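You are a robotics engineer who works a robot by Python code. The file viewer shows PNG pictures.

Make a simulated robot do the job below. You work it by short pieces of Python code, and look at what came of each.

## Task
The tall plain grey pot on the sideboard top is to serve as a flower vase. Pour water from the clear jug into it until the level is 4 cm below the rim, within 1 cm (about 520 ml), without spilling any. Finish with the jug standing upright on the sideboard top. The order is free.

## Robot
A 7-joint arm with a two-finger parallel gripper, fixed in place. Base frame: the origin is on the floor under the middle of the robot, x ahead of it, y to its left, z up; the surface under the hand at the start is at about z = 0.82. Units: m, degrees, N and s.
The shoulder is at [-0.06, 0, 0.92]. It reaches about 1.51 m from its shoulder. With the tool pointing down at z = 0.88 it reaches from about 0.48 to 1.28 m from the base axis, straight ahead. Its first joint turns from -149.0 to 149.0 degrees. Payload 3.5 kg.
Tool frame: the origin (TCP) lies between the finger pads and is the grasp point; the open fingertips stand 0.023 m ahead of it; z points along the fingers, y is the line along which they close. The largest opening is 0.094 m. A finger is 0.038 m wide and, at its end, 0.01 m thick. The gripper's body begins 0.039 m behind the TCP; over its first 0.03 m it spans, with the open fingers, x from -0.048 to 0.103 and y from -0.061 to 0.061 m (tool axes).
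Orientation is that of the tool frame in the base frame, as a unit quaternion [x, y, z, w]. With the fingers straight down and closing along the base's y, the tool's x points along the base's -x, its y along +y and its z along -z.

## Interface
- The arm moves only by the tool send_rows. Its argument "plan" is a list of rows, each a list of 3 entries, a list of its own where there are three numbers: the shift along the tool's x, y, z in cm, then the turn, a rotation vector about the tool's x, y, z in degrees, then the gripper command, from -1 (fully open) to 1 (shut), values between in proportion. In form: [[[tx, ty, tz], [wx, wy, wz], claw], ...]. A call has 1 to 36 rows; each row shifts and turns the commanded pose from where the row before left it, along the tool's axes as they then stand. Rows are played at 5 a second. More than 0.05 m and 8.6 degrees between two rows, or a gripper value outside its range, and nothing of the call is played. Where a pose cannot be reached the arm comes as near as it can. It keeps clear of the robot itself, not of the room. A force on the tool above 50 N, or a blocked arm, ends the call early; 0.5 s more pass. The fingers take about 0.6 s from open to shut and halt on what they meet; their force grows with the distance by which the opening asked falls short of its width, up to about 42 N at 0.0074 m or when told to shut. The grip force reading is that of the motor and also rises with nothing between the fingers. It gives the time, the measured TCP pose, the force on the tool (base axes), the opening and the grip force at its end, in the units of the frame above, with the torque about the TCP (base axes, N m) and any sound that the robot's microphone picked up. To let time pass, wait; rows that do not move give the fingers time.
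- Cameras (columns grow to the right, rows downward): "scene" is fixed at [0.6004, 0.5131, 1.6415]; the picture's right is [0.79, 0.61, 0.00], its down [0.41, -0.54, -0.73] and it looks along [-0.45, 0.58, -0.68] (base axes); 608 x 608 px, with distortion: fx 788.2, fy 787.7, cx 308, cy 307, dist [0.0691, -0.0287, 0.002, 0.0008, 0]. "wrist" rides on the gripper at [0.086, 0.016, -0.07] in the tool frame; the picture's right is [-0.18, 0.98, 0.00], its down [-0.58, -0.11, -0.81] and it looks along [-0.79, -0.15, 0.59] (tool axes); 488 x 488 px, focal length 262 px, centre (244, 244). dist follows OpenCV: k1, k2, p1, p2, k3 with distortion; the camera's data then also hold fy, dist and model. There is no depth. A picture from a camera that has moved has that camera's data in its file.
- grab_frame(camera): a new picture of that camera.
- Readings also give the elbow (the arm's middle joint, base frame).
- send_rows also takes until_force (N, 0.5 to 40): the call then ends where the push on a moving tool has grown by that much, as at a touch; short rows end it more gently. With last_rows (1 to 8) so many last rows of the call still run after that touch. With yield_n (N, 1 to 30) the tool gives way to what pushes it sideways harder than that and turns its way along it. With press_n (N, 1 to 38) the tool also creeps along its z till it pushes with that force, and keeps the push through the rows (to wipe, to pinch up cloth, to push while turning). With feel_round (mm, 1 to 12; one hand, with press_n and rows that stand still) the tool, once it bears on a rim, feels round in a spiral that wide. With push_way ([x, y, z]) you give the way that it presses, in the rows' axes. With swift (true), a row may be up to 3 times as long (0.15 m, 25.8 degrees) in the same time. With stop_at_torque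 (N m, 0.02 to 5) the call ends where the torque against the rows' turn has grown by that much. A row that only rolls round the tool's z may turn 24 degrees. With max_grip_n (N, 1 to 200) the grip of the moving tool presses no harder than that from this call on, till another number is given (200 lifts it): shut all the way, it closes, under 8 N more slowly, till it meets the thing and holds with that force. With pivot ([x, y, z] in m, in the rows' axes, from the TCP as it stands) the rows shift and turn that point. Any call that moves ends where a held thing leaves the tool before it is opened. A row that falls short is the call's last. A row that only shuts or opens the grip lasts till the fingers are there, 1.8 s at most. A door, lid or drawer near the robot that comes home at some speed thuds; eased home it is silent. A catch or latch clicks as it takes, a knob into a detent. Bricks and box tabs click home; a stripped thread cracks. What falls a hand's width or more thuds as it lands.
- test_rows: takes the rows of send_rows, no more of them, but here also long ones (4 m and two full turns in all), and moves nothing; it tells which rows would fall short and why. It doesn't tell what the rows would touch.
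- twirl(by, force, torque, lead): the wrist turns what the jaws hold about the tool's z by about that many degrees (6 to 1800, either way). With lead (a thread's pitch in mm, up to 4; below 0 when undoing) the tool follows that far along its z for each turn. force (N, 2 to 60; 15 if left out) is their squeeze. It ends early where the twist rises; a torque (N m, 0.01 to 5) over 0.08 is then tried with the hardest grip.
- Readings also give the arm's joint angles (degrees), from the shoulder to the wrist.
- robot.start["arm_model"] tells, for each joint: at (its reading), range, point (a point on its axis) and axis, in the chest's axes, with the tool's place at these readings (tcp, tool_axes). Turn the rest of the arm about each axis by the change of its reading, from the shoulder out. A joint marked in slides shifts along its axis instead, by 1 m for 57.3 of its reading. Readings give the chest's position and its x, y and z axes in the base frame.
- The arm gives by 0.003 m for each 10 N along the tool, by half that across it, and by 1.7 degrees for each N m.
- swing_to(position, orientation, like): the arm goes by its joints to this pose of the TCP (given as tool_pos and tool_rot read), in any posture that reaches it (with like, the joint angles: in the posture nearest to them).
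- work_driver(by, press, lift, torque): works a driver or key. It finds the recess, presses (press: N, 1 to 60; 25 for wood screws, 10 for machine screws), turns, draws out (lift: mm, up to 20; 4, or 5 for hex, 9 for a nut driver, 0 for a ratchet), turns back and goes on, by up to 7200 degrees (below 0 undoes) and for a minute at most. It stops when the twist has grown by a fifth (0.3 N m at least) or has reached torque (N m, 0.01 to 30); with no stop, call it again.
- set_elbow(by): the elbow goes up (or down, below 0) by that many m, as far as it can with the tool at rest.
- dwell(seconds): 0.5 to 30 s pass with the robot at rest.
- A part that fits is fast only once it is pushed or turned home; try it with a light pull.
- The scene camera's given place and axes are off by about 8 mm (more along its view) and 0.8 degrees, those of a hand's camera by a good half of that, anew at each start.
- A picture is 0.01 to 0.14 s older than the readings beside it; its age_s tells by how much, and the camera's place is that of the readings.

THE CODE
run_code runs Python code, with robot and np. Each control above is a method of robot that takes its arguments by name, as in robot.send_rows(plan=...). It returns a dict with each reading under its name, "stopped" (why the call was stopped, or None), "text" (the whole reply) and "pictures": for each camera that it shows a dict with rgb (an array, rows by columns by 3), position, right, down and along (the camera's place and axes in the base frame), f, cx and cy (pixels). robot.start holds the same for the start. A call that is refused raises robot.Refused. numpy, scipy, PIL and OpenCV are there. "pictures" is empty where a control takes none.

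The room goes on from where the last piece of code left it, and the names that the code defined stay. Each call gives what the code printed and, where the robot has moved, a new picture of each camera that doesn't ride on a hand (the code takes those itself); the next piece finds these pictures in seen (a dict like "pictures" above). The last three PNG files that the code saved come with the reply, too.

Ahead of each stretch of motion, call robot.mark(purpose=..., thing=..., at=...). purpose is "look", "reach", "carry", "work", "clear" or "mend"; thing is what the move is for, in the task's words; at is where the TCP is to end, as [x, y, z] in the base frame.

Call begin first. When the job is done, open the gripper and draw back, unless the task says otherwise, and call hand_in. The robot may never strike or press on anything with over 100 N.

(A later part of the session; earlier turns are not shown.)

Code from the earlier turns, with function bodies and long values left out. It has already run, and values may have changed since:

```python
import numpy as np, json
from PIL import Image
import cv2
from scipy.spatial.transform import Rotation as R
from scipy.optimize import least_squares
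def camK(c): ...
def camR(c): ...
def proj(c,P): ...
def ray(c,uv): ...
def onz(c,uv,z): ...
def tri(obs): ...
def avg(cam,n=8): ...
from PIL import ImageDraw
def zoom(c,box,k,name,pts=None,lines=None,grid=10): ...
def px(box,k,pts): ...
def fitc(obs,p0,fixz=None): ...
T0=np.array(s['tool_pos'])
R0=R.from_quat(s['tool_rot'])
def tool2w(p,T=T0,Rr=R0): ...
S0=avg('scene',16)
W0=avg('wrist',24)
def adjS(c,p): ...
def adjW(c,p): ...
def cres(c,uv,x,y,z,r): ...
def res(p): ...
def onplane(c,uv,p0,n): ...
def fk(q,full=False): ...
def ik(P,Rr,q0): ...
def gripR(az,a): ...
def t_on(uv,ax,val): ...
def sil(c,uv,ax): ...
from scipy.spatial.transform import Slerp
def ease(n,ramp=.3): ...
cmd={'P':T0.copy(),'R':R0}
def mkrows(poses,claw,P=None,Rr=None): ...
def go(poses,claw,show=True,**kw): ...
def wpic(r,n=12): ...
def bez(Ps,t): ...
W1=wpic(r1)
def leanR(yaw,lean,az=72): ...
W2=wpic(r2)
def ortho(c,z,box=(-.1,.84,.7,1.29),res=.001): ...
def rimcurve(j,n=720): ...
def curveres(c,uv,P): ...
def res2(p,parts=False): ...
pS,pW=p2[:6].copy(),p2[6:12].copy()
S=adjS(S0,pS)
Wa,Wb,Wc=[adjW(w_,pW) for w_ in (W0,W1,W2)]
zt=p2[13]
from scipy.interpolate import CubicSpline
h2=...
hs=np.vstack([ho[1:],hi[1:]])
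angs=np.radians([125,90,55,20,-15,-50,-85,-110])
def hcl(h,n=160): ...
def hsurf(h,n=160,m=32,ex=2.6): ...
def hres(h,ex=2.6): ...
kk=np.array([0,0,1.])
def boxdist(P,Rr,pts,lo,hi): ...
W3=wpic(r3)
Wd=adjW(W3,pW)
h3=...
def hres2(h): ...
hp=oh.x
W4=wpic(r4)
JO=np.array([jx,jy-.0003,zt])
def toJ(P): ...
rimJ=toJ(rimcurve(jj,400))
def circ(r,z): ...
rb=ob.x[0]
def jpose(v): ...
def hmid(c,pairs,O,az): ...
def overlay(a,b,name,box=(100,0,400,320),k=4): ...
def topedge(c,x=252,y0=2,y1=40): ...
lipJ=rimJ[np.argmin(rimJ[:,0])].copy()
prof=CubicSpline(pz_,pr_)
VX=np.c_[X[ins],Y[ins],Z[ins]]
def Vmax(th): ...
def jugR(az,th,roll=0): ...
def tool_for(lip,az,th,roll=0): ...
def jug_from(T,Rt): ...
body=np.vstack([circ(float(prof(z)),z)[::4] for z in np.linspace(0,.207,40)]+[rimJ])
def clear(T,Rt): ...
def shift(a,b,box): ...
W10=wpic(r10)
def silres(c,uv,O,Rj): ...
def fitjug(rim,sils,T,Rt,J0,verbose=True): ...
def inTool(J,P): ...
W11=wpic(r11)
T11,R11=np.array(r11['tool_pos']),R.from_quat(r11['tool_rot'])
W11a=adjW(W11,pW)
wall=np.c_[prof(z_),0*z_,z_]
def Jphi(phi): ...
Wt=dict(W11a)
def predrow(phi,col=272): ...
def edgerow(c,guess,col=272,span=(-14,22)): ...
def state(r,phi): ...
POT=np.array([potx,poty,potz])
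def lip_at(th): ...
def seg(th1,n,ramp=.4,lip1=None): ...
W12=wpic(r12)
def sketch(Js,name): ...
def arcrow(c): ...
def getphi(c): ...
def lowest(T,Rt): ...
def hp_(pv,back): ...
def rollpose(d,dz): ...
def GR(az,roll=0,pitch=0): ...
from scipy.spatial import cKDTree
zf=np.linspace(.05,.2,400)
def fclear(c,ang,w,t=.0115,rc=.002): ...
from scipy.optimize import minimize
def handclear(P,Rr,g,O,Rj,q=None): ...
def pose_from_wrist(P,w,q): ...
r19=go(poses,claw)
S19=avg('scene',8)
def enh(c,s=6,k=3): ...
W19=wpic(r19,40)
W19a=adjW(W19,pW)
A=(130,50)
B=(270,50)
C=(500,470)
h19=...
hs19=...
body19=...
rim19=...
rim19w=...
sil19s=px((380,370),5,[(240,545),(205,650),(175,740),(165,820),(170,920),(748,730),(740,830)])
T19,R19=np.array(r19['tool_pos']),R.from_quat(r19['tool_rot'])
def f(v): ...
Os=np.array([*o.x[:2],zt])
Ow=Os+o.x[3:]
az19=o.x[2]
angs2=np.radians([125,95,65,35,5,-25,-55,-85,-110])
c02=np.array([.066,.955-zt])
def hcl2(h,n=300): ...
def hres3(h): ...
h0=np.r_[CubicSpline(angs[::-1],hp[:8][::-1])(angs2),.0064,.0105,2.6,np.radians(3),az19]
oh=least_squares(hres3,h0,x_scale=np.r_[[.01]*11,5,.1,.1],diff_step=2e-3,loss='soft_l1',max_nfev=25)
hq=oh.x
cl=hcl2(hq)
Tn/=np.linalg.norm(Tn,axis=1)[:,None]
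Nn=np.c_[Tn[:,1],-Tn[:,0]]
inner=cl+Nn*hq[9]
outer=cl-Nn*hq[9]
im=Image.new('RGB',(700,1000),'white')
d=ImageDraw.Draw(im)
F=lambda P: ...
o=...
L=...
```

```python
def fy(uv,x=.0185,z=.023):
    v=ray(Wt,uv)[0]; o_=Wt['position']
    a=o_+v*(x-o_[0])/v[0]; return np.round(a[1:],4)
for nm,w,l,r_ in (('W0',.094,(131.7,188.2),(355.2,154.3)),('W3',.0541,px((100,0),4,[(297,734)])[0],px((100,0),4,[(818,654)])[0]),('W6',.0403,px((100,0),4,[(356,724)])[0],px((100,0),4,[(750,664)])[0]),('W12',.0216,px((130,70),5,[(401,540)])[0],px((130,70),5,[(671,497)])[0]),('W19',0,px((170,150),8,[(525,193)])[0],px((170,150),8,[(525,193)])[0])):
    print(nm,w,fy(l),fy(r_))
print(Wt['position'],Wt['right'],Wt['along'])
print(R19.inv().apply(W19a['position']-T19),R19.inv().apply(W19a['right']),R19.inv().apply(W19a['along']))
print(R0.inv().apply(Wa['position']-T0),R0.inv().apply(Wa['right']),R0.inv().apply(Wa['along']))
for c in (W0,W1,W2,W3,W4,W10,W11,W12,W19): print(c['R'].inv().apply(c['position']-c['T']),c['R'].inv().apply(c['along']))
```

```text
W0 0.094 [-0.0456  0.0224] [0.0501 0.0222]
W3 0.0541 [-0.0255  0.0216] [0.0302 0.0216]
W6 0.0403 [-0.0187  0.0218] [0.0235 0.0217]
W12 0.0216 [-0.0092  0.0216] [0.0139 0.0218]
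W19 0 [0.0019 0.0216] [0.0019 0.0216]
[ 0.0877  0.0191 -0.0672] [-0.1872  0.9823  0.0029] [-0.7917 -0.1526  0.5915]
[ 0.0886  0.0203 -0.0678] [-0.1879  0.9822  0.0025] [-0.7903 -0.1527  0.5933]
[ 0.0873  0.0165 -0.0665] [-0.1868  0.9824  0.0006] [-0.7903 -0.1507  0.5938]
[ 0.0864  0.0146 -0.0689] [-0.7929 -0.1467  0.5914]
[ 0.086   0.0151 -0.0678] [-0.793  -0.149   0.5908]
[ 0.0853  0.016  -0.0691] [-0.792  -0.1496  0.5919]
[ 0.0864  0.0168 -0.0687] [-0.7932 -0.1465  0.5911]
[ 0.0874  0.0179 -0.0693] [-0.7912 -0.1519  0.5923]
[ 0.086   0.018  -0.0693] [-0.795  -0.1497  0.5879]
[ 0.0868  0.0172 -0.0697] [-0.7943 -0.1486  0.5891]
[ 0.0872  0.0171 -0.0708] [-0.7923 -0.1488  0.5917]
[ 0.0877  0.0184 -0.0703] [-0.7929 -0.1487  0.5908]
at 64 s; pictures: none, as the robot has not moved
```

```python
Wt=dict(W0); Wt['position']=np.array([.0875,.0170,-.0660])
for k_ in ('right','down','along'): Wt[k_]=R11.inv().apply(W11a[k_])
def wcam(T,Rt):
    c=dict(Wt); c['position']=T+Rt.apply(Wt['position'])
    for k_ in ('right','down','along'): c[k_]=Rt.apply(Wt[k_])
    return c
AZ=-7.5; JCn=np.array([.467,.9643,.824]); RJn=R.from_euler('z',AZ,degrees=True); uu=RJn.apply([1,0,0]); vv=RJn.apply([0,1,0])
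RG=GR(AZ+2.5,5.5); PG=JCn+uu*.0730+kk*.1385+vv*.001
hs3=[]
for a_ in np.linspace(0,2*np.pi,16,endpoint=False): hs3.append(np.c_[(cl+Nn*hq[9]*np.cos(a_))[:,0],np.full(len(cl),hq[10]*np.sin(a_)),(cl+Nn*hq[9]*np.cos(a_))[:,1]])
hs3=np.vstack(hs3); jugpts=np.vstack([np.vstack([circ(float(prof(z)),z) for z in np.linspace(0,.207,105)]),rimJ,hs3[np.hypot(hs3[:,0],hs3[:,1])>.046]])
cmd['P'],cmd['R']=T19,R19; sl=Slerp([0,1],R.concatenate([R19,RG])); zG=RG.apply([0,0,1])
d0=(T19-PG); lat=d0-zG*(d0@zG); print('lateral',lat,'depth',d0@zG)
poses=[]
for t in np.clip(ease(15,.2),0,1):
    s_=min(1,t/.3); poses.append((PG+zG*(d0@zG)*(1-t)+lat*(1-s_),sl(s_)))
print(np.round(np.array([handclear(*p_,1,JCn,RJn)[:2] for p_ in poses]).T,4))
tr=robot.test_rows(plan=mkrows(poses,1))['text']; print(tr); assert 'every row' in tr
robot.mark(purpose='mend',thing='clear jug',at=list(map(float,PG)))
r20=go(poses,1,until_force=4)
W20=wpic(r20,16); S20=avg('scene',8); T20,R20=np.array(r20['tool_pos']),R.from_quat(r20['tool_rot'])
zoom(enh(W20,8,1.5),(80,60,488,330),3,'a.png',grid=20)
zoom(S20,(400,390,608,608),5,'c.png',lines=[proj(S,Os+R.from_euler('z',az19).apply(rimJ))])
```

```text
lateral [-0.0086  0.0007 -0.0015] depth -0.06586305955593275
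[[0.0121 0.0111 0.0098 0.0089 0.0085 0.0065 0.0049 0.0033 0.0028 0.0028 0.0028 0.0028 0.0028 0.0028 0.0028]
 [0.0544 0.0527 0.05   0.0474 0.0451 0.0408 0.0363 0.0312 0.0263 0.0213 0.0164 0.0116 0.007  0.0042 0.0036]]
every row is in reach
time_s: 67.0
tool_pos: [0.5405, 0.9561, 0.9614]
tool_rot: [0.707, 0.002, 0.063, -0.704]
wrist_force: [0.7, 0.0, 0.5]
moment: [0.01, 0.03, 0.03]
width: 0.0001
grasp_force: 32.7
joint angles: [-53.2, 92.6, 12.6, 12.6, -93.9, 31.9, -0.7]
elbow: [0.4674, 0.7039, 0.9608]
joints allow a turn about the tool's z of: [170.0, -170.0]
chest position: [-0.0595, 0.0012, 0.919]
chest axes: [[1.0, 0.0, 0.0003], [0.0, 1.0, -0.0016], [-0.0003, 0.0016, 1.0]]
err mm [ 0.994  0.337 -1.1  ] deg [0.0041 0.2247 0.0484]
at 67 s; pictures: scene, a.png, c.png
```

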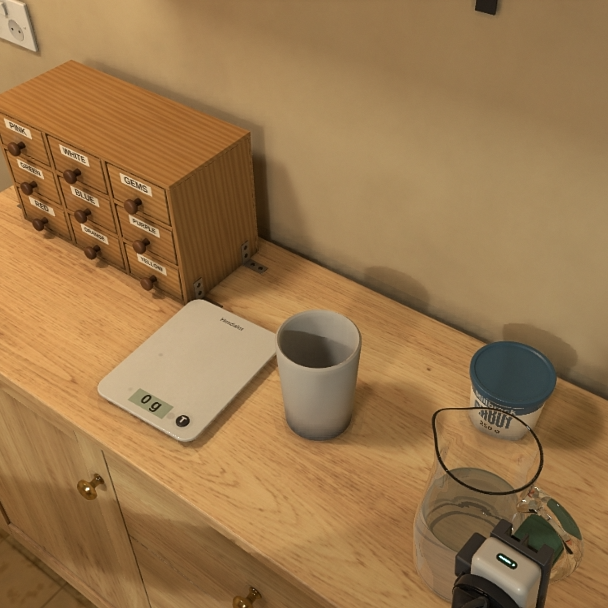

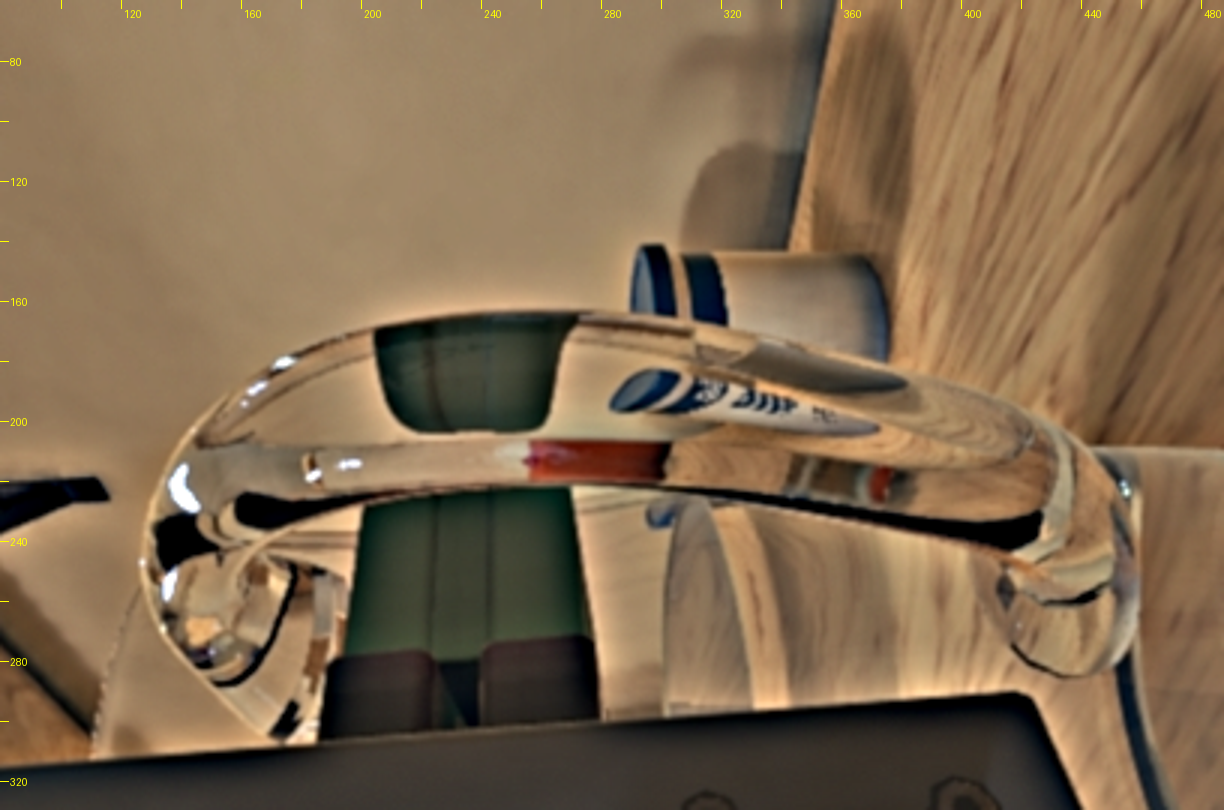

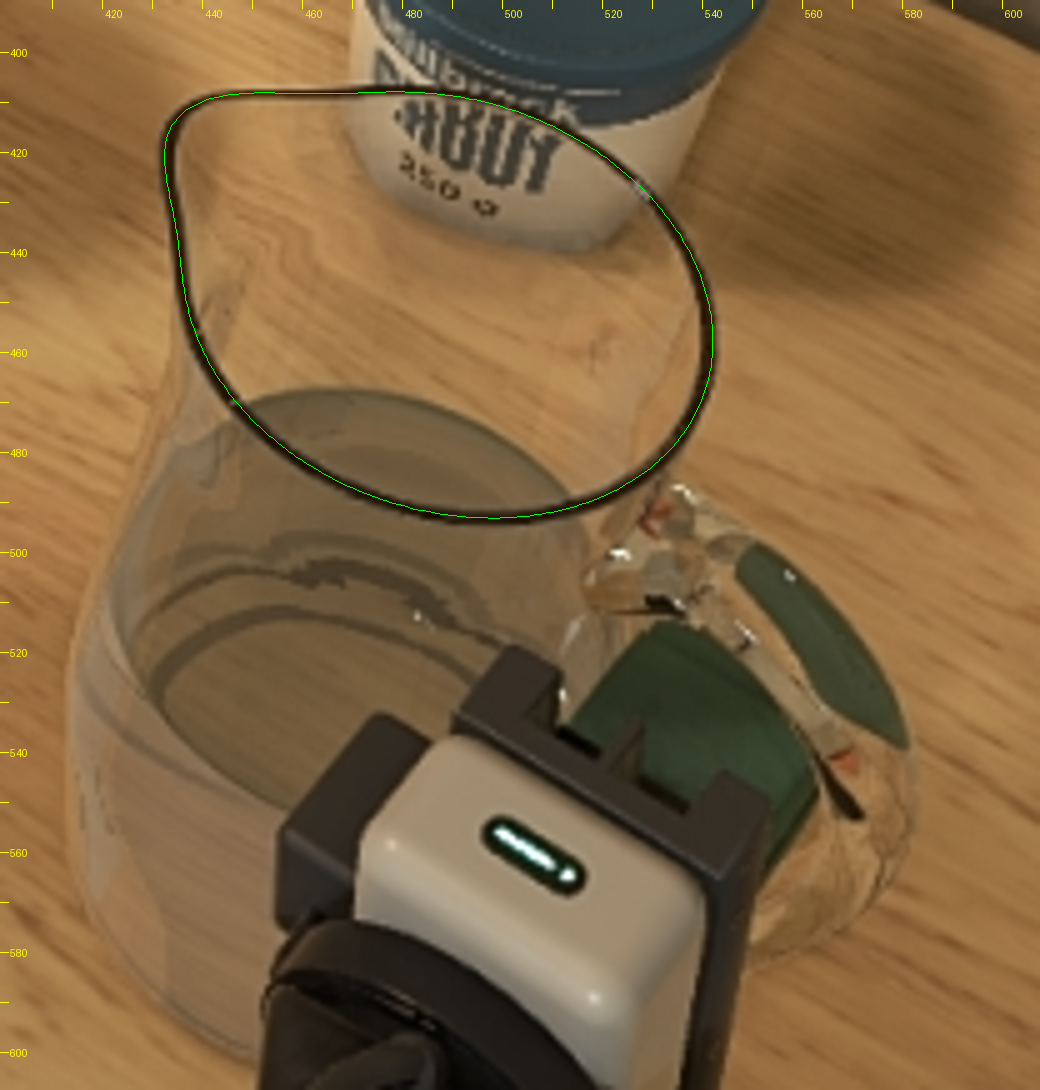

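```python
P2=PG-uu*.0025-kk*.0005
poses=[(PG+(P2-PG)*t,RG) for t in (.2,.5,.8,1)]+[(P2,RG)]*5
claw=[.8,.6,.45,.3,.15,0,-.15,-.15,-.15]
robot.mark(purpose='mend',thing='clear jug',at=list(map(float,P2)))
r21=go(poses,claw); CL=-.15
W21=wpic(r21,12); S21=avg('scene',8); T21,R21=np.array(r21['tool_pos']),R.from_quat(r21['tool_rot'])
zoom(enh(W21,8,1.5),(80,60,488,330),3,'a.png',grid=20)
zoom(S21,(400,390,608,608),5,'c.png',lines=[proj(S,Os+R.from_euler('z',az19).apply(rimJ))])
```

```text
time_s: 93.6
tool_pos: [0.5372, 0.9556, 0.9606]
tool_rot: [0.707, 0.004, 0.067, -0.704]
wrist_force: [2.5, -1.5, -2.2]
mean force: [3.11, -1.08, -1.75]
moment: [0.21, -0.23, 0.02]
width: 0.0218
grasp_force: 0.1
joint angles: [-53.3, 92.5, 12.5, 12.5, -93.9, 31.7, -1.1]
elbow: [0.4598, 0.7015, 0.9597]
joints allow a turn about the tool's z of: [170.0, -170.0]
chest position: [-0.0594, 0.0013, 0.919]
chest axes: [[1.0, 0.0, 0.0002], [0.0, 1.0, -0.0016], [-0.0002, 0.0016, 1.0]]
err mm [ 0.1726 -0.4893 -1.4   ] deg [-0.0093 -0.2608 -0.1124]
at 94 s; pictures: scene, a.png, c.png
```

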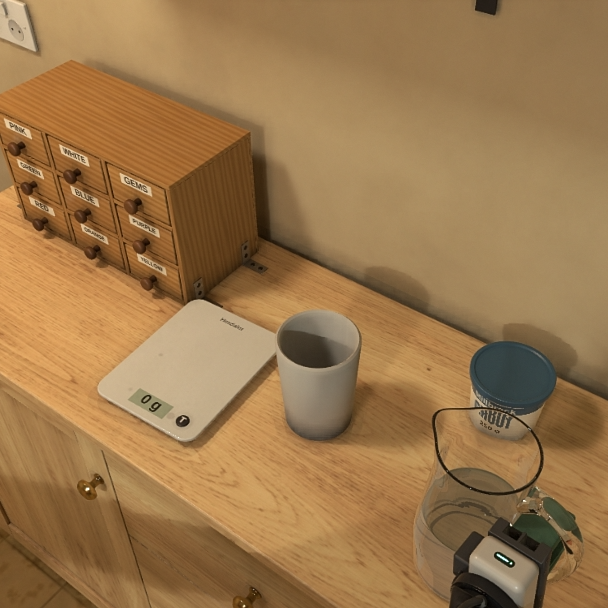

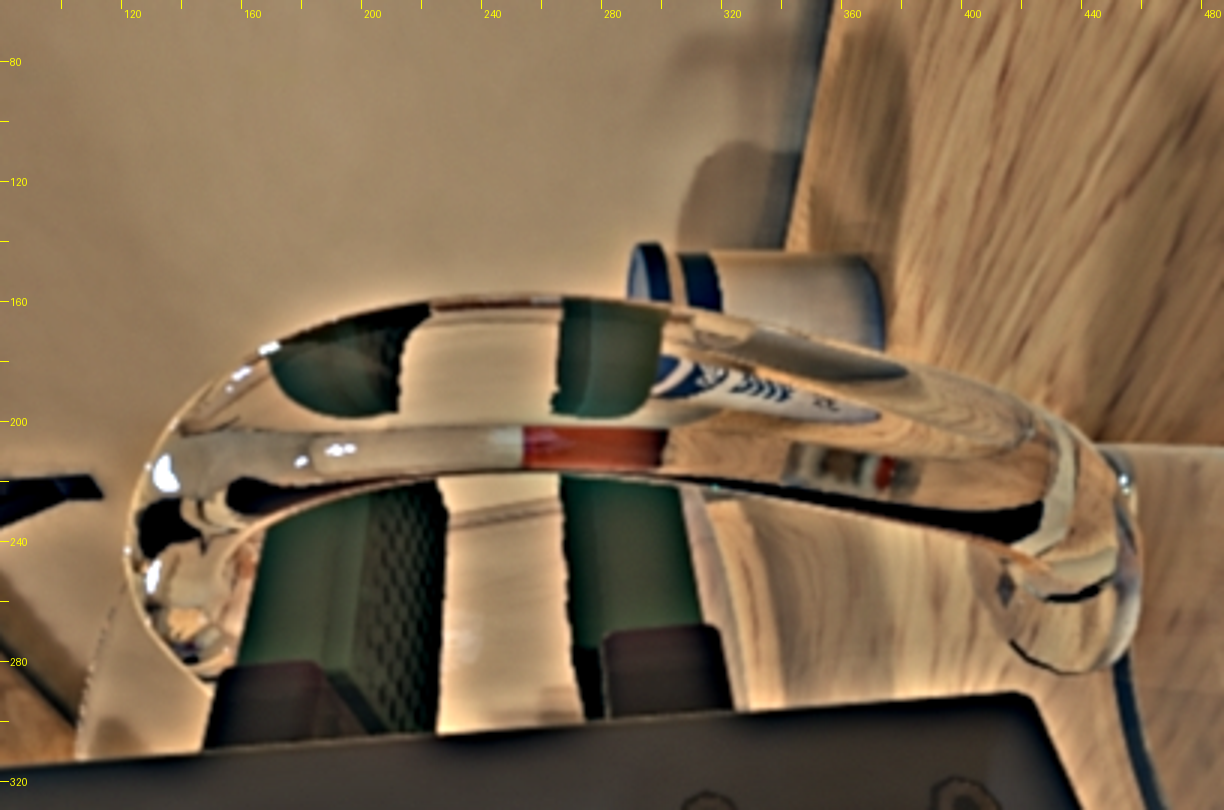

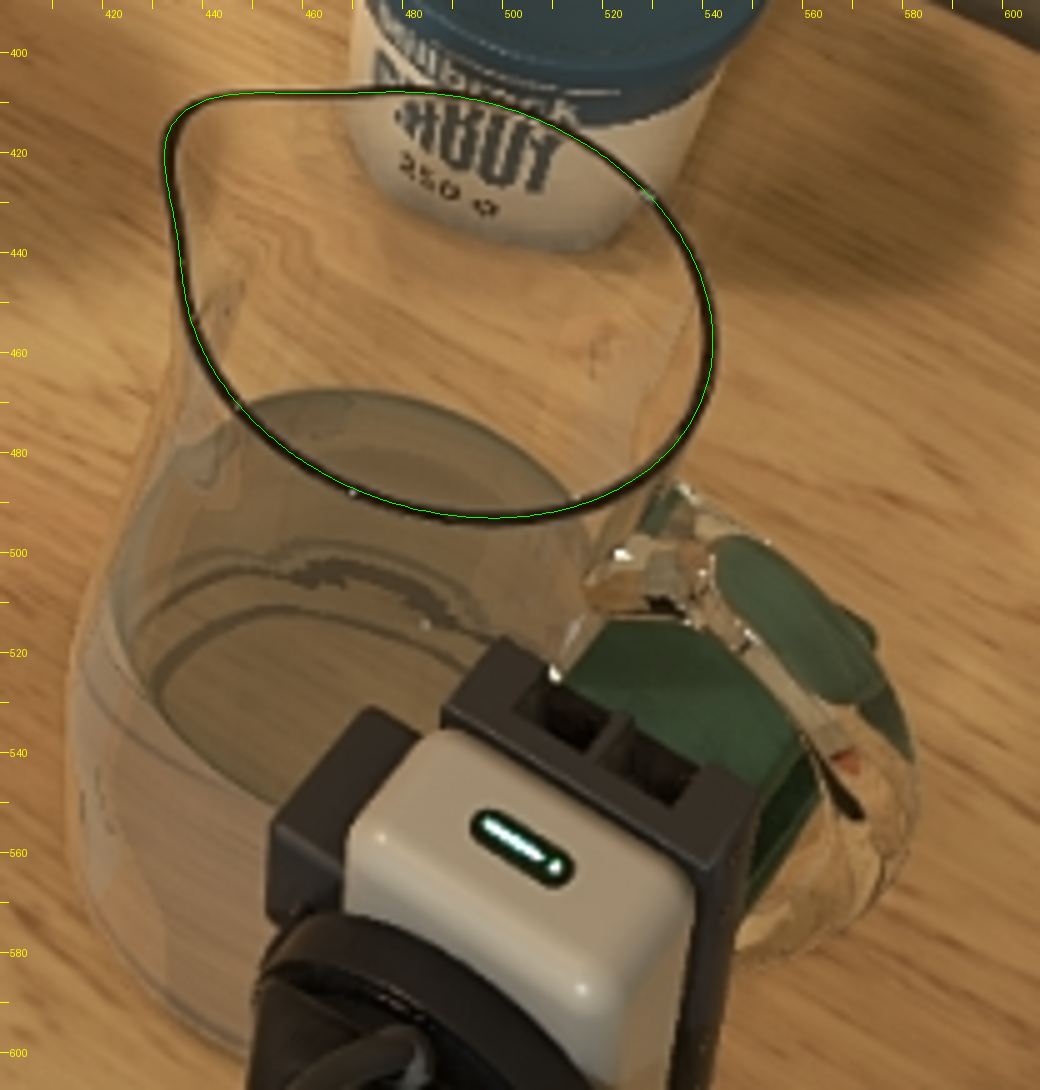

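```python
print(r21['stopped'])
r22=go([(P2,RG)]*3,CL)
```

```text
None
time_s: 96.8
tool_pos: [0.5372, 0.9557, 0.9606]
tool_rot: [0.707, 0.004, 0.067, -0.704]
wrist_force: [3.4, -1.0, -2.1]
mean force: [2.91, -1.03, -2.9]
moment: [0.11, -0.21, 0.0]
width: 0.0218
grasp_force: 0.1
joint angles: [-53.3, 92.5, 12.5, 12.5, -93.9, 31.7, -1.1]
elbow: [0.4598, 0.7015, 0.9597]
joints allow a turn about the tool's z of: [170.0, -170.0]
chest position: [-0.0594, 0.0013, 0.919]
chest axes: [[1.0, 0.0, 0.0002], [0.0, 1.0, -0.0016], [-0.0002, 0.0016, 1.0]]
err mm [ 0.1726 -0.3893 -1.4   ] deg [-0.0093 -0.2608 -0.1124]
at 97 s; pictures: scene
```

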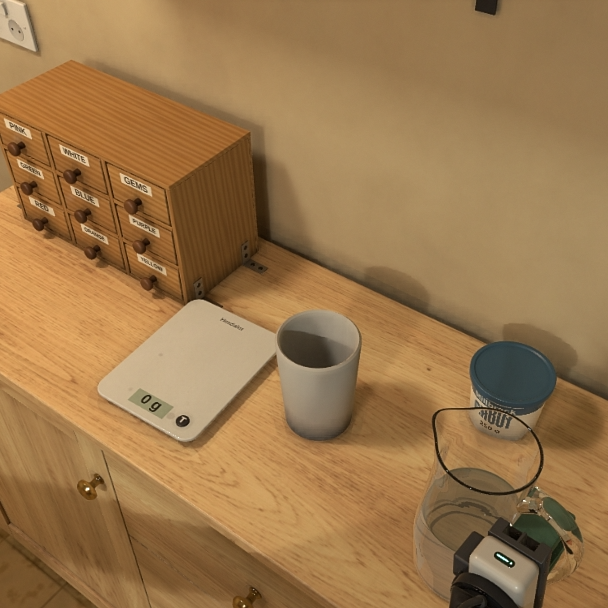

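```python
poses=[(P2+kk*.018*t,RG) for t in ease(8,.45)]; poses+=[poses[-1]]*3
tr=robot.test_rows(plan=mkrows(poses,CL))['text']; print(tr); assert 'every row' in tr
robot.mark(purpose='carry',thing='clear jug',at=list(map(float,poses[-1][0])))
r23=go(poses,CL)
W23=wpic(r23,12); S23=avg('scene',8); T23,R23=np.array(r23['tool_pos']),R.from_quat(r23['tool_rot'])
overlay(W21,W23,'a.png',(80,100,488,330),3)
zoom(S23,(400,380,608,608),5,'c.png',lines=[proj(S,Os+T23-T21+R.from_euler('z',az19).apply(rimJ))])
```

```text
every row is in reach
time_s: 101.1
tool_pos: [0.539, 0.9566, 0.9767]
tool_rot: [0.708, 0.014, 0.075, -0.702]
wrist_force: [-0.2, 0.1, -16.9]
mean force: [-0.19, 0.05, -16.97]
moment: [-0.07, -1.12, 0.07]
width: 0.0219
grasp_force: 0.0
joint angles: [-53.3, 93.5, 12.6, 12.6, -95.7, 32.0, -0.4]
elbow: [0.4623, 0.6998, 0.9749]
joints allow a turn about the tool's z of: [170.0, -170.0]
chest position: [-0.0593, 0.002, 0.9189]
chest axes: [[1.0, 0.0, 0.0001], [0.0, 1.0, -0.0024], [-0.0001, 0.0024, 1.0]]
err mm [ 1.9726  0.5107 -3.3   ] deg [-0.3234 -1.7094  0.0372]
at 102 s; pictures: scene, a.png, c.png
```

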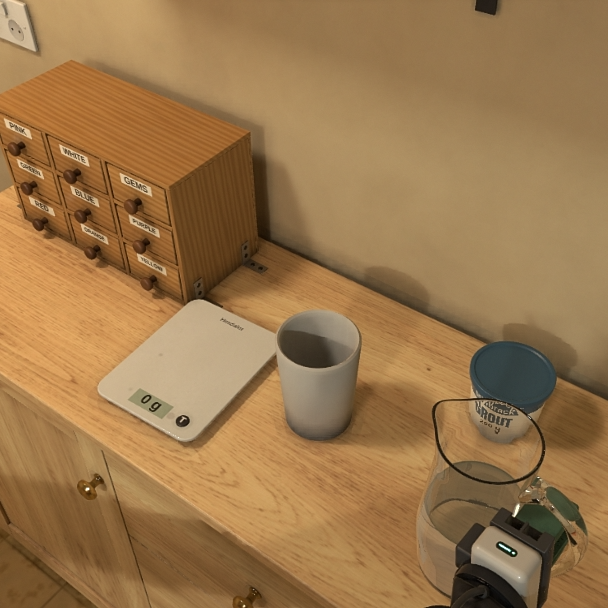

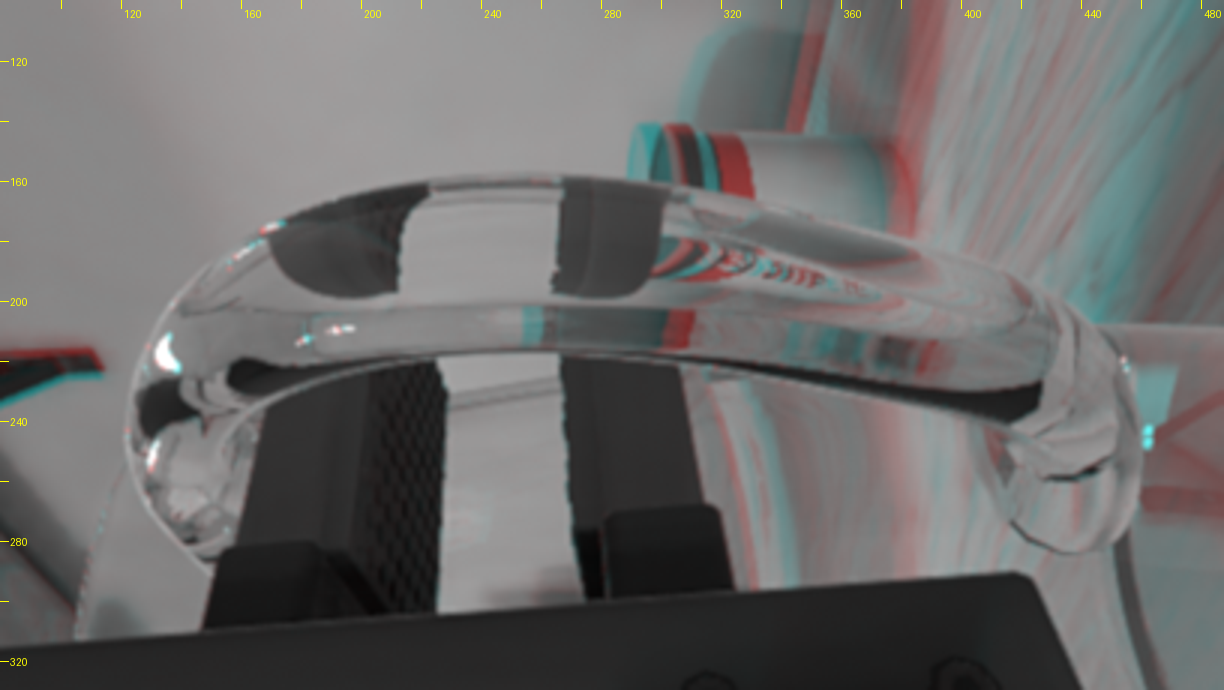

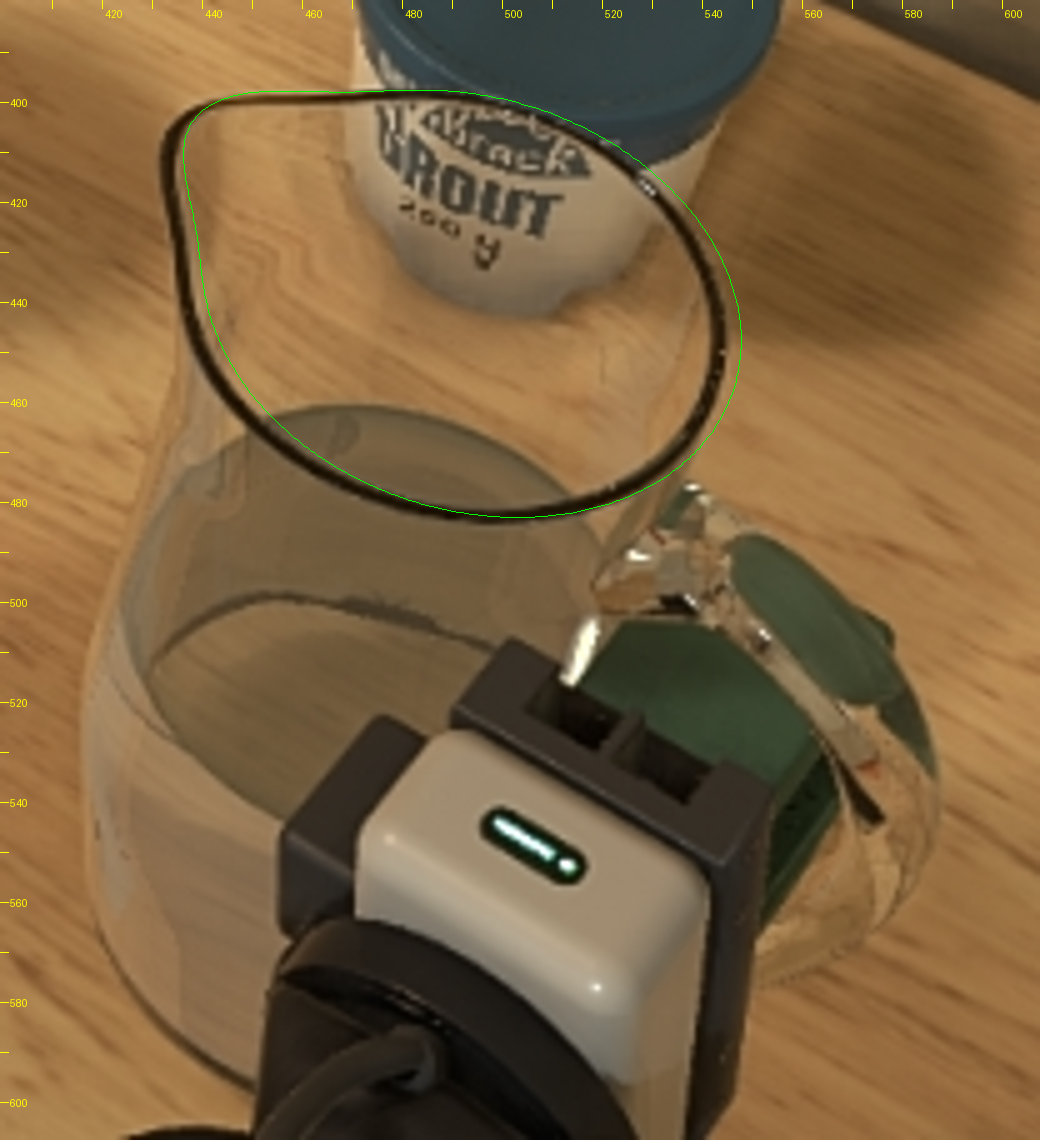

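```python
RJn=R.from_euler('z',-7.8,degrees=True)
JinT=(R21.inv().apply(np.array([.4663,.9637,.8236])-T21),R21.inv()*RJn)
O,Rj=jug_from(T23,R23); print(O,Rj.as_euler('ZYX',degrees=True))
def hullpts(T,Rt):
    bx=lambda lo,hi: T+Rt.apply(np.array([[x,y,z] for x in (lo[0],hi[0]) for y in (lo[1],hi[1]) for z in (lo[2],hi[2])]))
    Wp=T+Rt.apply([0,0,-.172]); sh=np.array([-.06,0,.92]); rs=np.random.RandomState(0).randn(200,3); rs/=np.linalg.norm(rs,axis=1)[:,None]
    return [bx((-.023,-.046,-.1),(.023,.046,-.037)),bx((-.048,-.018,-.08),(0,.018,-.048)),bx((-.019,-.024,-.04),(.019,.024,.023)),np.vstack([Wp+rs*.06,T+Rt.apply([0,0,-.11])+rs*.035]),np.vstack([Wp+rs*.05,Wp+(sh-Wp)*.4+rs*.05])]
ims=[]
for az in (-8,2,12):
    up_=R.from_euler('z',az,degrees=True).apply([1,0,0]); im=Image.fromarray(S0['rgb']).copy(); d=ImageDraw.Draw(im)
    T,Rt=tool_for(POT+up_*.016+kk*.022,az,68)
    for P in hullpts(T,Rt): d.polygon([tuple(q) for q in cv2.convexHull(proj(S,P).astype(np.float32))[:,0]],outline='red')
    O,Rj=jug_from(T,Rt); d.polygon([tuple(q) for q in cv2.convexHull(proj(S,O+Rj.apply(body)).astype(np.float32))[:,0]],outline='cyan')
    d.line([tuple(q) for q in proj(S,POT+circ(.0445,-.04))],fill='yellow')
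    ims.append(np.array(im.crop((200,200,560,560)).resize((540,540))))
    print(az,[clear(*tool_for(POT+up_*.016+kk*h,az,th)) for th,h in ((50,.033),(58,.026),(72,.021))])
Image.fromarray(np.hstack(ims)).save('a.png')
```

```text
[0.4716 0.9638 0.8379] [-7.6495 -1.4775 -0.1183]
-8 [array([0.017, 0.06 , 0.052]), array([0.018, 0.066, 0.069]), array([0.021, 0.086, 0.111])]
2 [array([0.017, 0.026, 0.052]), array([0.018, 0.033, 0.069]), array([0.021, 0.059, 0.111])]
12 [array([0.017, 0.   , 0.052]), array([0.018, 0.003, 0.069]), array([0.021, 0.035, 0.111])]
at 102 s; pictures: a.png
```

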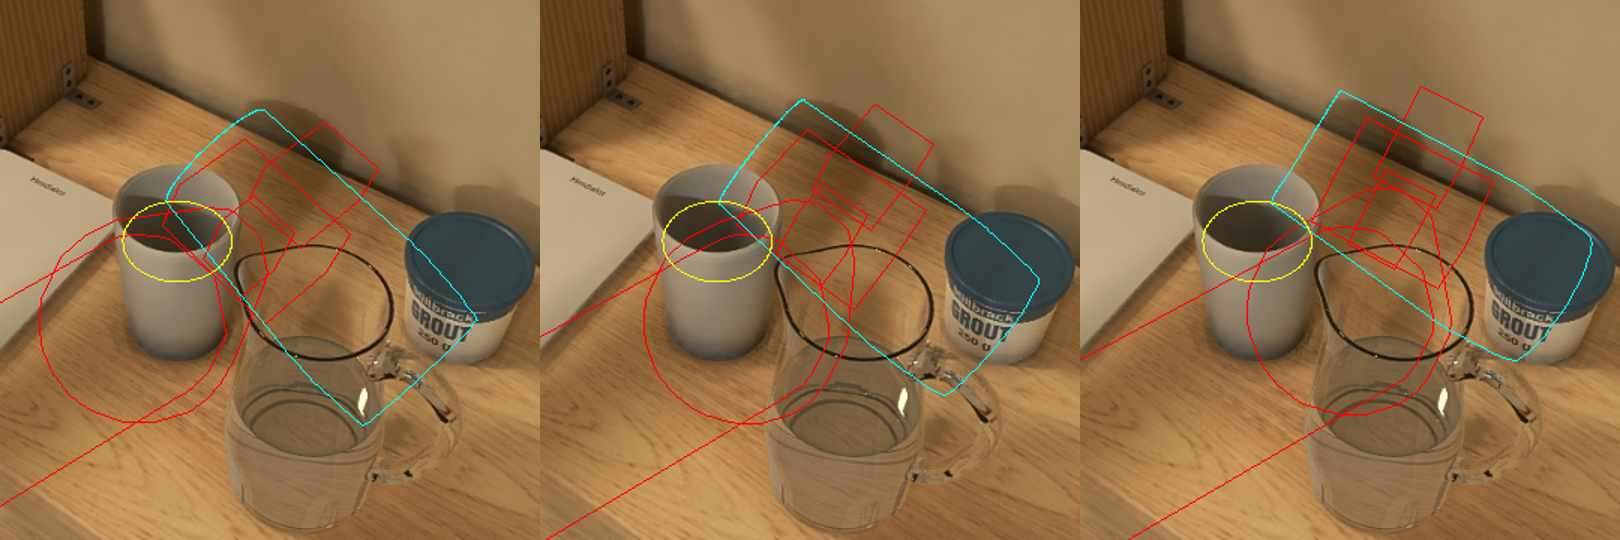

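```python
PAZ=0; up_=np.array([1.,0,0]); OFF=np.array([0,0,.002])
def lip_at(th): return POT+OFF+up_*np.interp(th,[50,60,72],[.018,.017,.016])+kk*np.interp(th,[45,52,58,72,80],[.040,.032,.026,.021,.019])
Oc,Rc=jug_from(cmd['P'],cmd['R']); lip0=Oc+Rc.apply(lipJ); e0=Rc.as_euler('ZYX',degrees=True); print(lip0,e0)
poses=[]
for t in ease(23,.35):
    lip=bez([lip0,lip0+[-.04,.008,.035],lip_at(52)+[.04,-.008,.04],lip_at(52)],t)
    poses.append(tool_for(lip,e0[0]+(PAZ-e0[0])*t**1.5,-e0[1]+(52+e0[1])*t**1.1,e0[2]*(1-t)))
cl_=np.array([clear(*q) for q in poses]); print(cl_.T)
rows=mkrows(poses,CL); print(max(np.linalg.norm(r[1]) for r in rows),max(np.linalg.norm(r[0]) for r in rows))
tr=robot.test_rows(plan=mkrows(poses+[tool_for(lip_at(th),PAZ,th) for th in range(56,88,4)],CL))['text']; print(tr); assert 'every row' in tr and cl_.min()>.012
sh=shift(S0,S23,(274,345,356,375)); print(sh); assert sh[:2]==(0,0)
robot.mark(purpose='carry',thing='clear jug',at=list(map(float,poses[-1][0])))
r24=go(poses+[poses[-1]]*3,CL)
W24=wpic(r24,6); S24=avg('scene',6); T24,R24=np.array(r24['tool_pos']),R.from_quat(r24['tool_rot'])
O,Rj=jug_from(T24,R24); print(Rj.as_euler('ZYX',degrees=True),O+Rj.apply(lipJ)-POT)
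zoom(S24,(260,250,540,510),4,'a.png',lines=[proj(S,O+Rj.apply(rimJ)),proj(S,O+Rj.apply(circ(rb,.002)))])
zoom(S24,(265,280,385,380),9,'b.png')
overlay(W23,W24,'c.png',(80,100,488,330),3)
```

```text
[0.4052 0.9723 1.0517] [-7.6877  0.2597 -0.026 ]
[[0.151 0.151 0.15  0.149 0.147 0.144 0.138 0.131 0.123 0.114 0.104 0.094 0.084 0.073 0.062 0.052 0.043 0.035 0.029 0.024 0.022 0.021 0.02 ]
 [0.108 0.108 0.107 0.106 0.105 0.102 0.099 0.095 0.09  0.085 0.079 0.073 0.067 0.061 0.055 0.05  0.045 0.041 0.039 0.037 0.036 0.036 0.035]
 [0.02  0.021 0.023 0.026 0.03  0.033 0.037 0.04  0.042 0.044 0.045 0.046 0.048 0.049 0.05  0.051 0.053 0.054 0.056 0.057 0.058 0.059 0.059]]
3.547672437927331 1.4543693105217603
every row is in reach
(np.int64(0), np.int64(0), 0.98)
time_s: 108.9
tool_pos: [0.3709, 1.039, 1.0616]
tool_rot: [0.626, 0.354, 0.325, -0.614]
wrist_force: [-0.7, 0.2, -16.7]
mean force: [0.17, 0.23, -17.1]
moment: [0.04, 0.18, 0.03]
width: 0.0222
grasp_force: 0.1
joint angles: [-63.2, 98.9, 12.6, 12.6, -109.4, 30.2, -36.2]
elbow: [0.3336, 0.774, 1.0542]
joints allow a turn about the tool's z of: [210.0, -130.0]
chest position: [-0.0602, 0.0025, 0.9177]
chest axes: [[1.0, 0.0, 0.0002], [0.0, 1.0, -0.0026], [-0.0002, 0.0026, 1.0]]
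err mm [ 0.0709  1.6768 -3.698 ] deg [ 0.1176  0.352  -0.0838]
[ -0.2325 -51.6478   0.1892] [0.0175 0.002  0.0311]
at 109 s; pictures: scene, a.png, b.png, c.png
```

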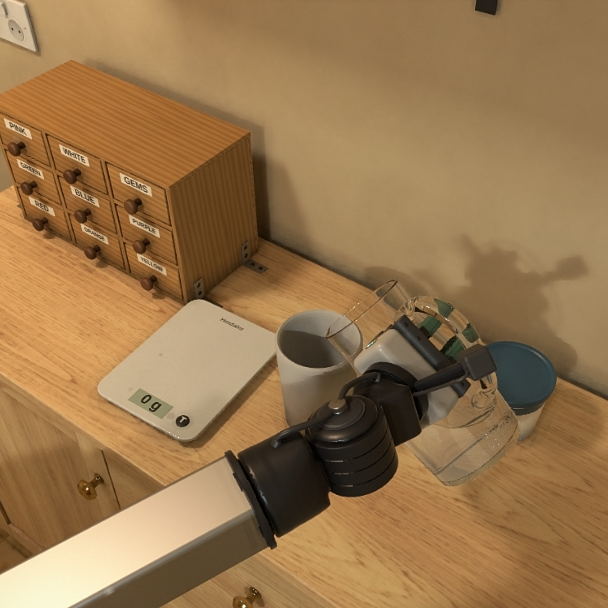

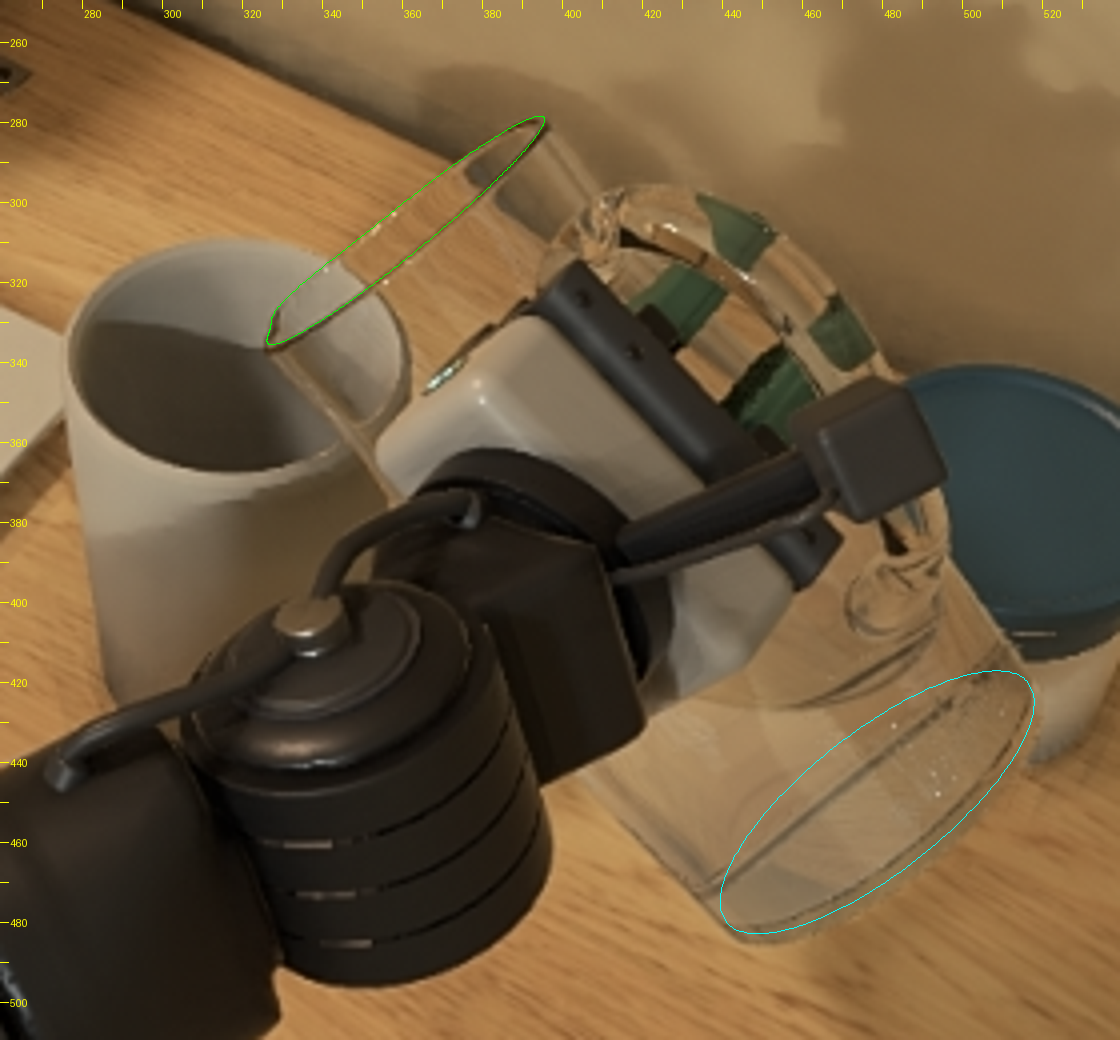

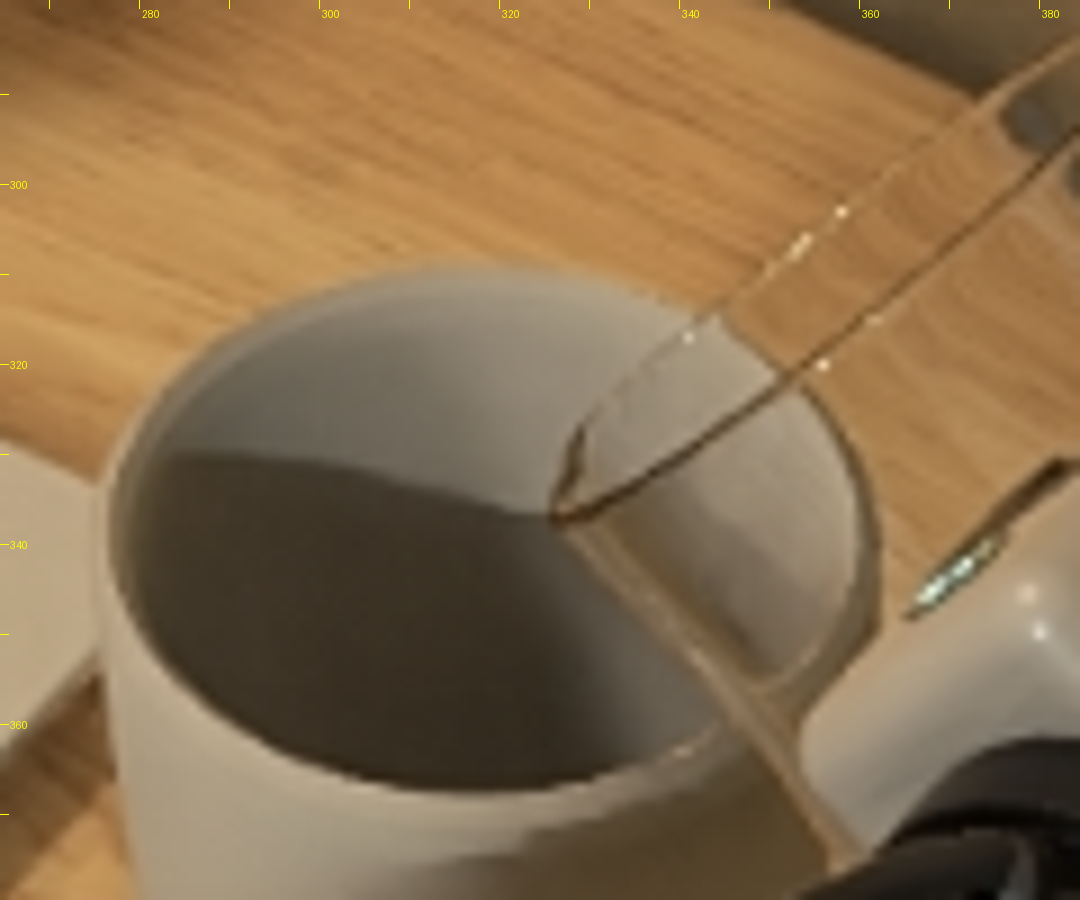

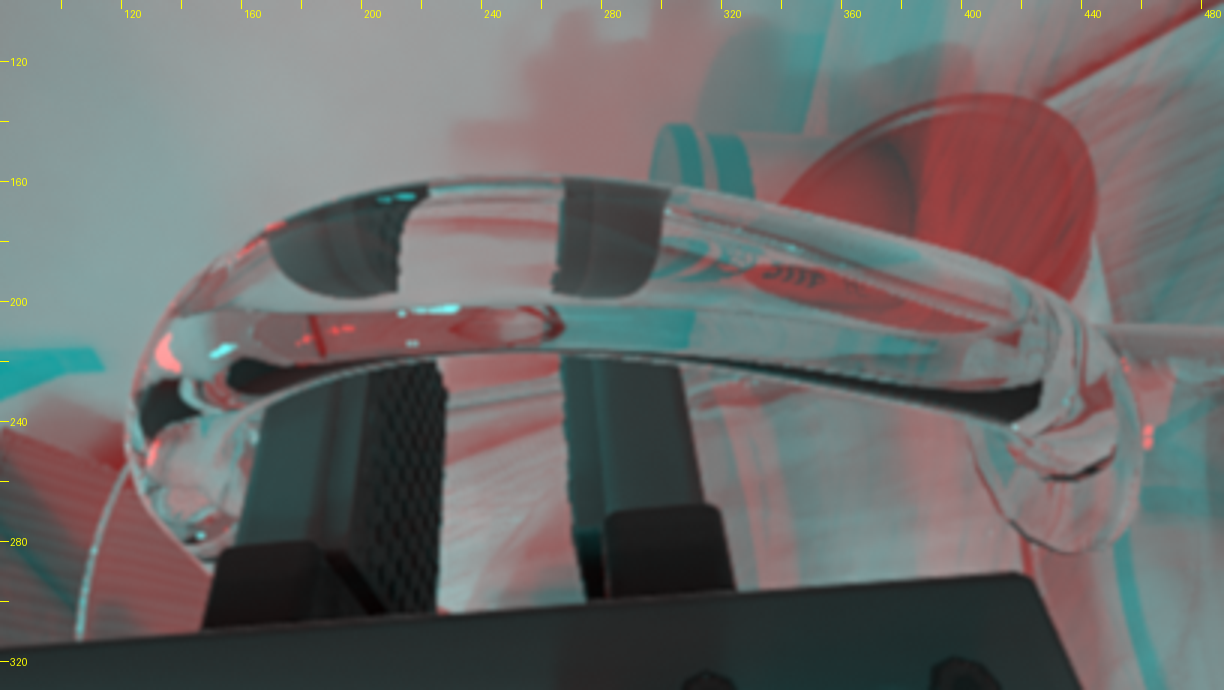

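```python
rimI=rimJ.copy(); rimI[:,:2]*=(1-.001/np.hypot(rimJ[:,0],rimJ[:,1]))[:,None]; dl=np.abs(np.gradient(rimI[:,1]))
thg=np.arange(48,84,.5); Hs_=[]
for th in thg:
    t_=np.radians(th); Hs_.append(np.sort(VX@np.array([np.sin(t_),0,np.cos(t_)]))[::50])
Hs_=np.array(Hs_); Vg=np.arange(Hs_.shape[1])*50*.008
def level(th,V):
    i=min(int((th-48)/.5),len(thg)-2); a=(th-thg[i])/.5; return (1-a)*np.interp(V,Vg,Hs_[i])+a*np.interp(V,Vg,Hs_[i+1])
def simpour(ths,V,Cd=.62,dth=0,tail=2.,th_start=None):
    ths=np.r_[ths[0] if th_start is None else th_start,ths]; tt=np.arange(len(ths))*.2; V1=V; Qm=0; thf=ths[0]
    for t in np.arange(0,tt[-1]+tail,.02):
        thf+=(np.interp(t,tt,ths)-thf)*.02/.15; th=thf+dth; t_=np.radians(th); h=np.maximum(0,level(th,V1)-rimI@np.array([np.sin(t_),0,np.cos(t_)]))
        Q=Cd*2/3*np.sqrt(2*9.81)*(h**1.5*dl).sum()*1e6; V1-=Q*.02; Qm=max(Qm,Q)
    return round(V-V1),round(Qm)
ths=np.r_[np.interp(np.arange(1,23),[0,1,4,20,22],[52,53,58.5,71.3,72]),[72]*8,71,68.5,65.5,63.3,62.3,62]
for Cd in (.3,.62,1,3): print(Cd,[simpour(ths-.4,885,Cd,d_) for d_ in (-1.5,0,1.5)])
poses=[tool_for(lip_at(th)-[0,.001,0],PAZ,th) for th in ths]; print(len(poses),robot.test_rows(plan=mkrows(poses,CL))['text'],np.array([clear(*q) for q in poses]).min(0))
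```

```text
0.3 [(197, 71), (244, 83), (293, 94)]
0.62 [(276, 105), (331, 117), (387, 128)]
1 [(323, 127), (381, 137), (438, 146)]
3 [(395, 157), (452, 159), (508, 164)]
36 every row is in reach [0.02  0.037 0.061]
at 111 s; pictures: scene
```

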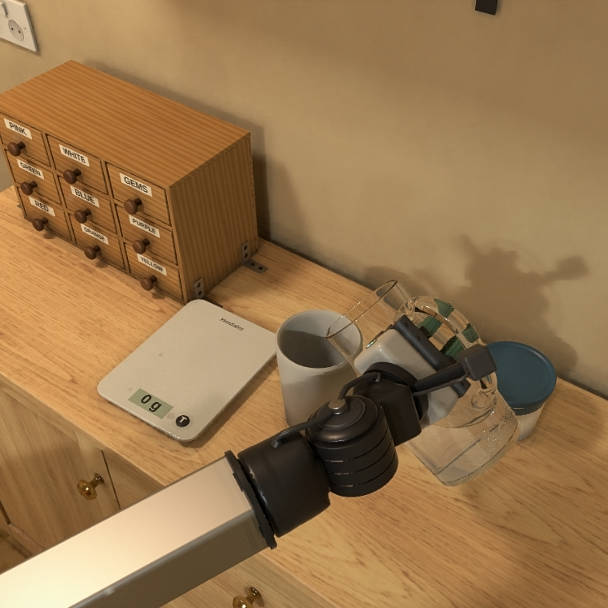

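```python
robot.mark(purpose='work',thing='tall plain grey pot',at=list(map(float,poses[25][0])))
ths1=ths.copy()
r25=go(poses,CL)
d25=robot.dwell(seconds=2.5); print(d25['text'])
S25=avg('scene',8); W25=wpic(d25,4)
T25,R25=np.array(d25['tool_pos']),R.from_quat(d25['tool_rot']); O,Rj=jug_from(T25,R25); print(Rj.as_euler('ZYX',degrees=True),O+Rj.apply(lipJ)-POT)
print('poured by weight',(17.15+d25['mean force'][2])/9.81*1000)
zoom(S25,(265,280,385,380),9,'b.png')
zoom(S25,(200,250,540,540),4,'a.png')
overlay(W24,W25,'c.png',(80,100,488,330),3)
```

```text
time_s: 118.6
tool_pos: [0.3574, 1.0375, 1.0777]
tool_rot: [0.596, 0.406, 0.376, -0.582]
wrist_force: [0.3, 0.1, -14.7]
moment: [0.01, 0.36, -0.01]
width: 0.0223
grasp_force: 0.1
joint angles: [-64.0, 99.9, 12.5, 12.5, -112.4, 29.7, -42.9]
elbow: [0.3199, 0.7733, 1.0702]
joints allow a turn about the tool's z of: [210.0, -130.0]
chest position: [-0.0603, 0.0024, 0.9177]
chest axes: [[1.0, 0.0, 0.0003], [0.0, 1.0, -0.0025], [-0.0003, 0.0025, 1.0]]
err mm [ 0.2461  1.1768 -3.2014] deg [0.0629 0.6077 0.0993]
time_s: 121.1
tool_pos: [0.3574, 1.0372, 1.0779]
tool_rot: [0.596, 0.406, 0.378, -0.581]
wrist_force: [-1.4, 0.0, -13.6]
mean force: [-0.16, 0.09, -14.39]
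moment: [0.02, 0.31, 0.01]
width: 0.0223
grasp_force: 0.1
joint angles: [-64.0, 99.9, 12.5, 12.5, -112.5, 29.7, -42.9]
elbow: [0.3185, 0.7758, 1.0719]
chest position: [-0.0603, 0.0024, 0.9177]
chest axes: [[1.0, 0.0, 0.0003], [0.0, 1.0, -0.0025], [-0.0003, 0.0025, 1.0]]
[ -0.2401 -61.5753   0.1852] [0.0165 0.0002 0.0245]
poured by weight 281.3455657492353
at 122 s; pictures: scene, b.png, a.png, c.png
```

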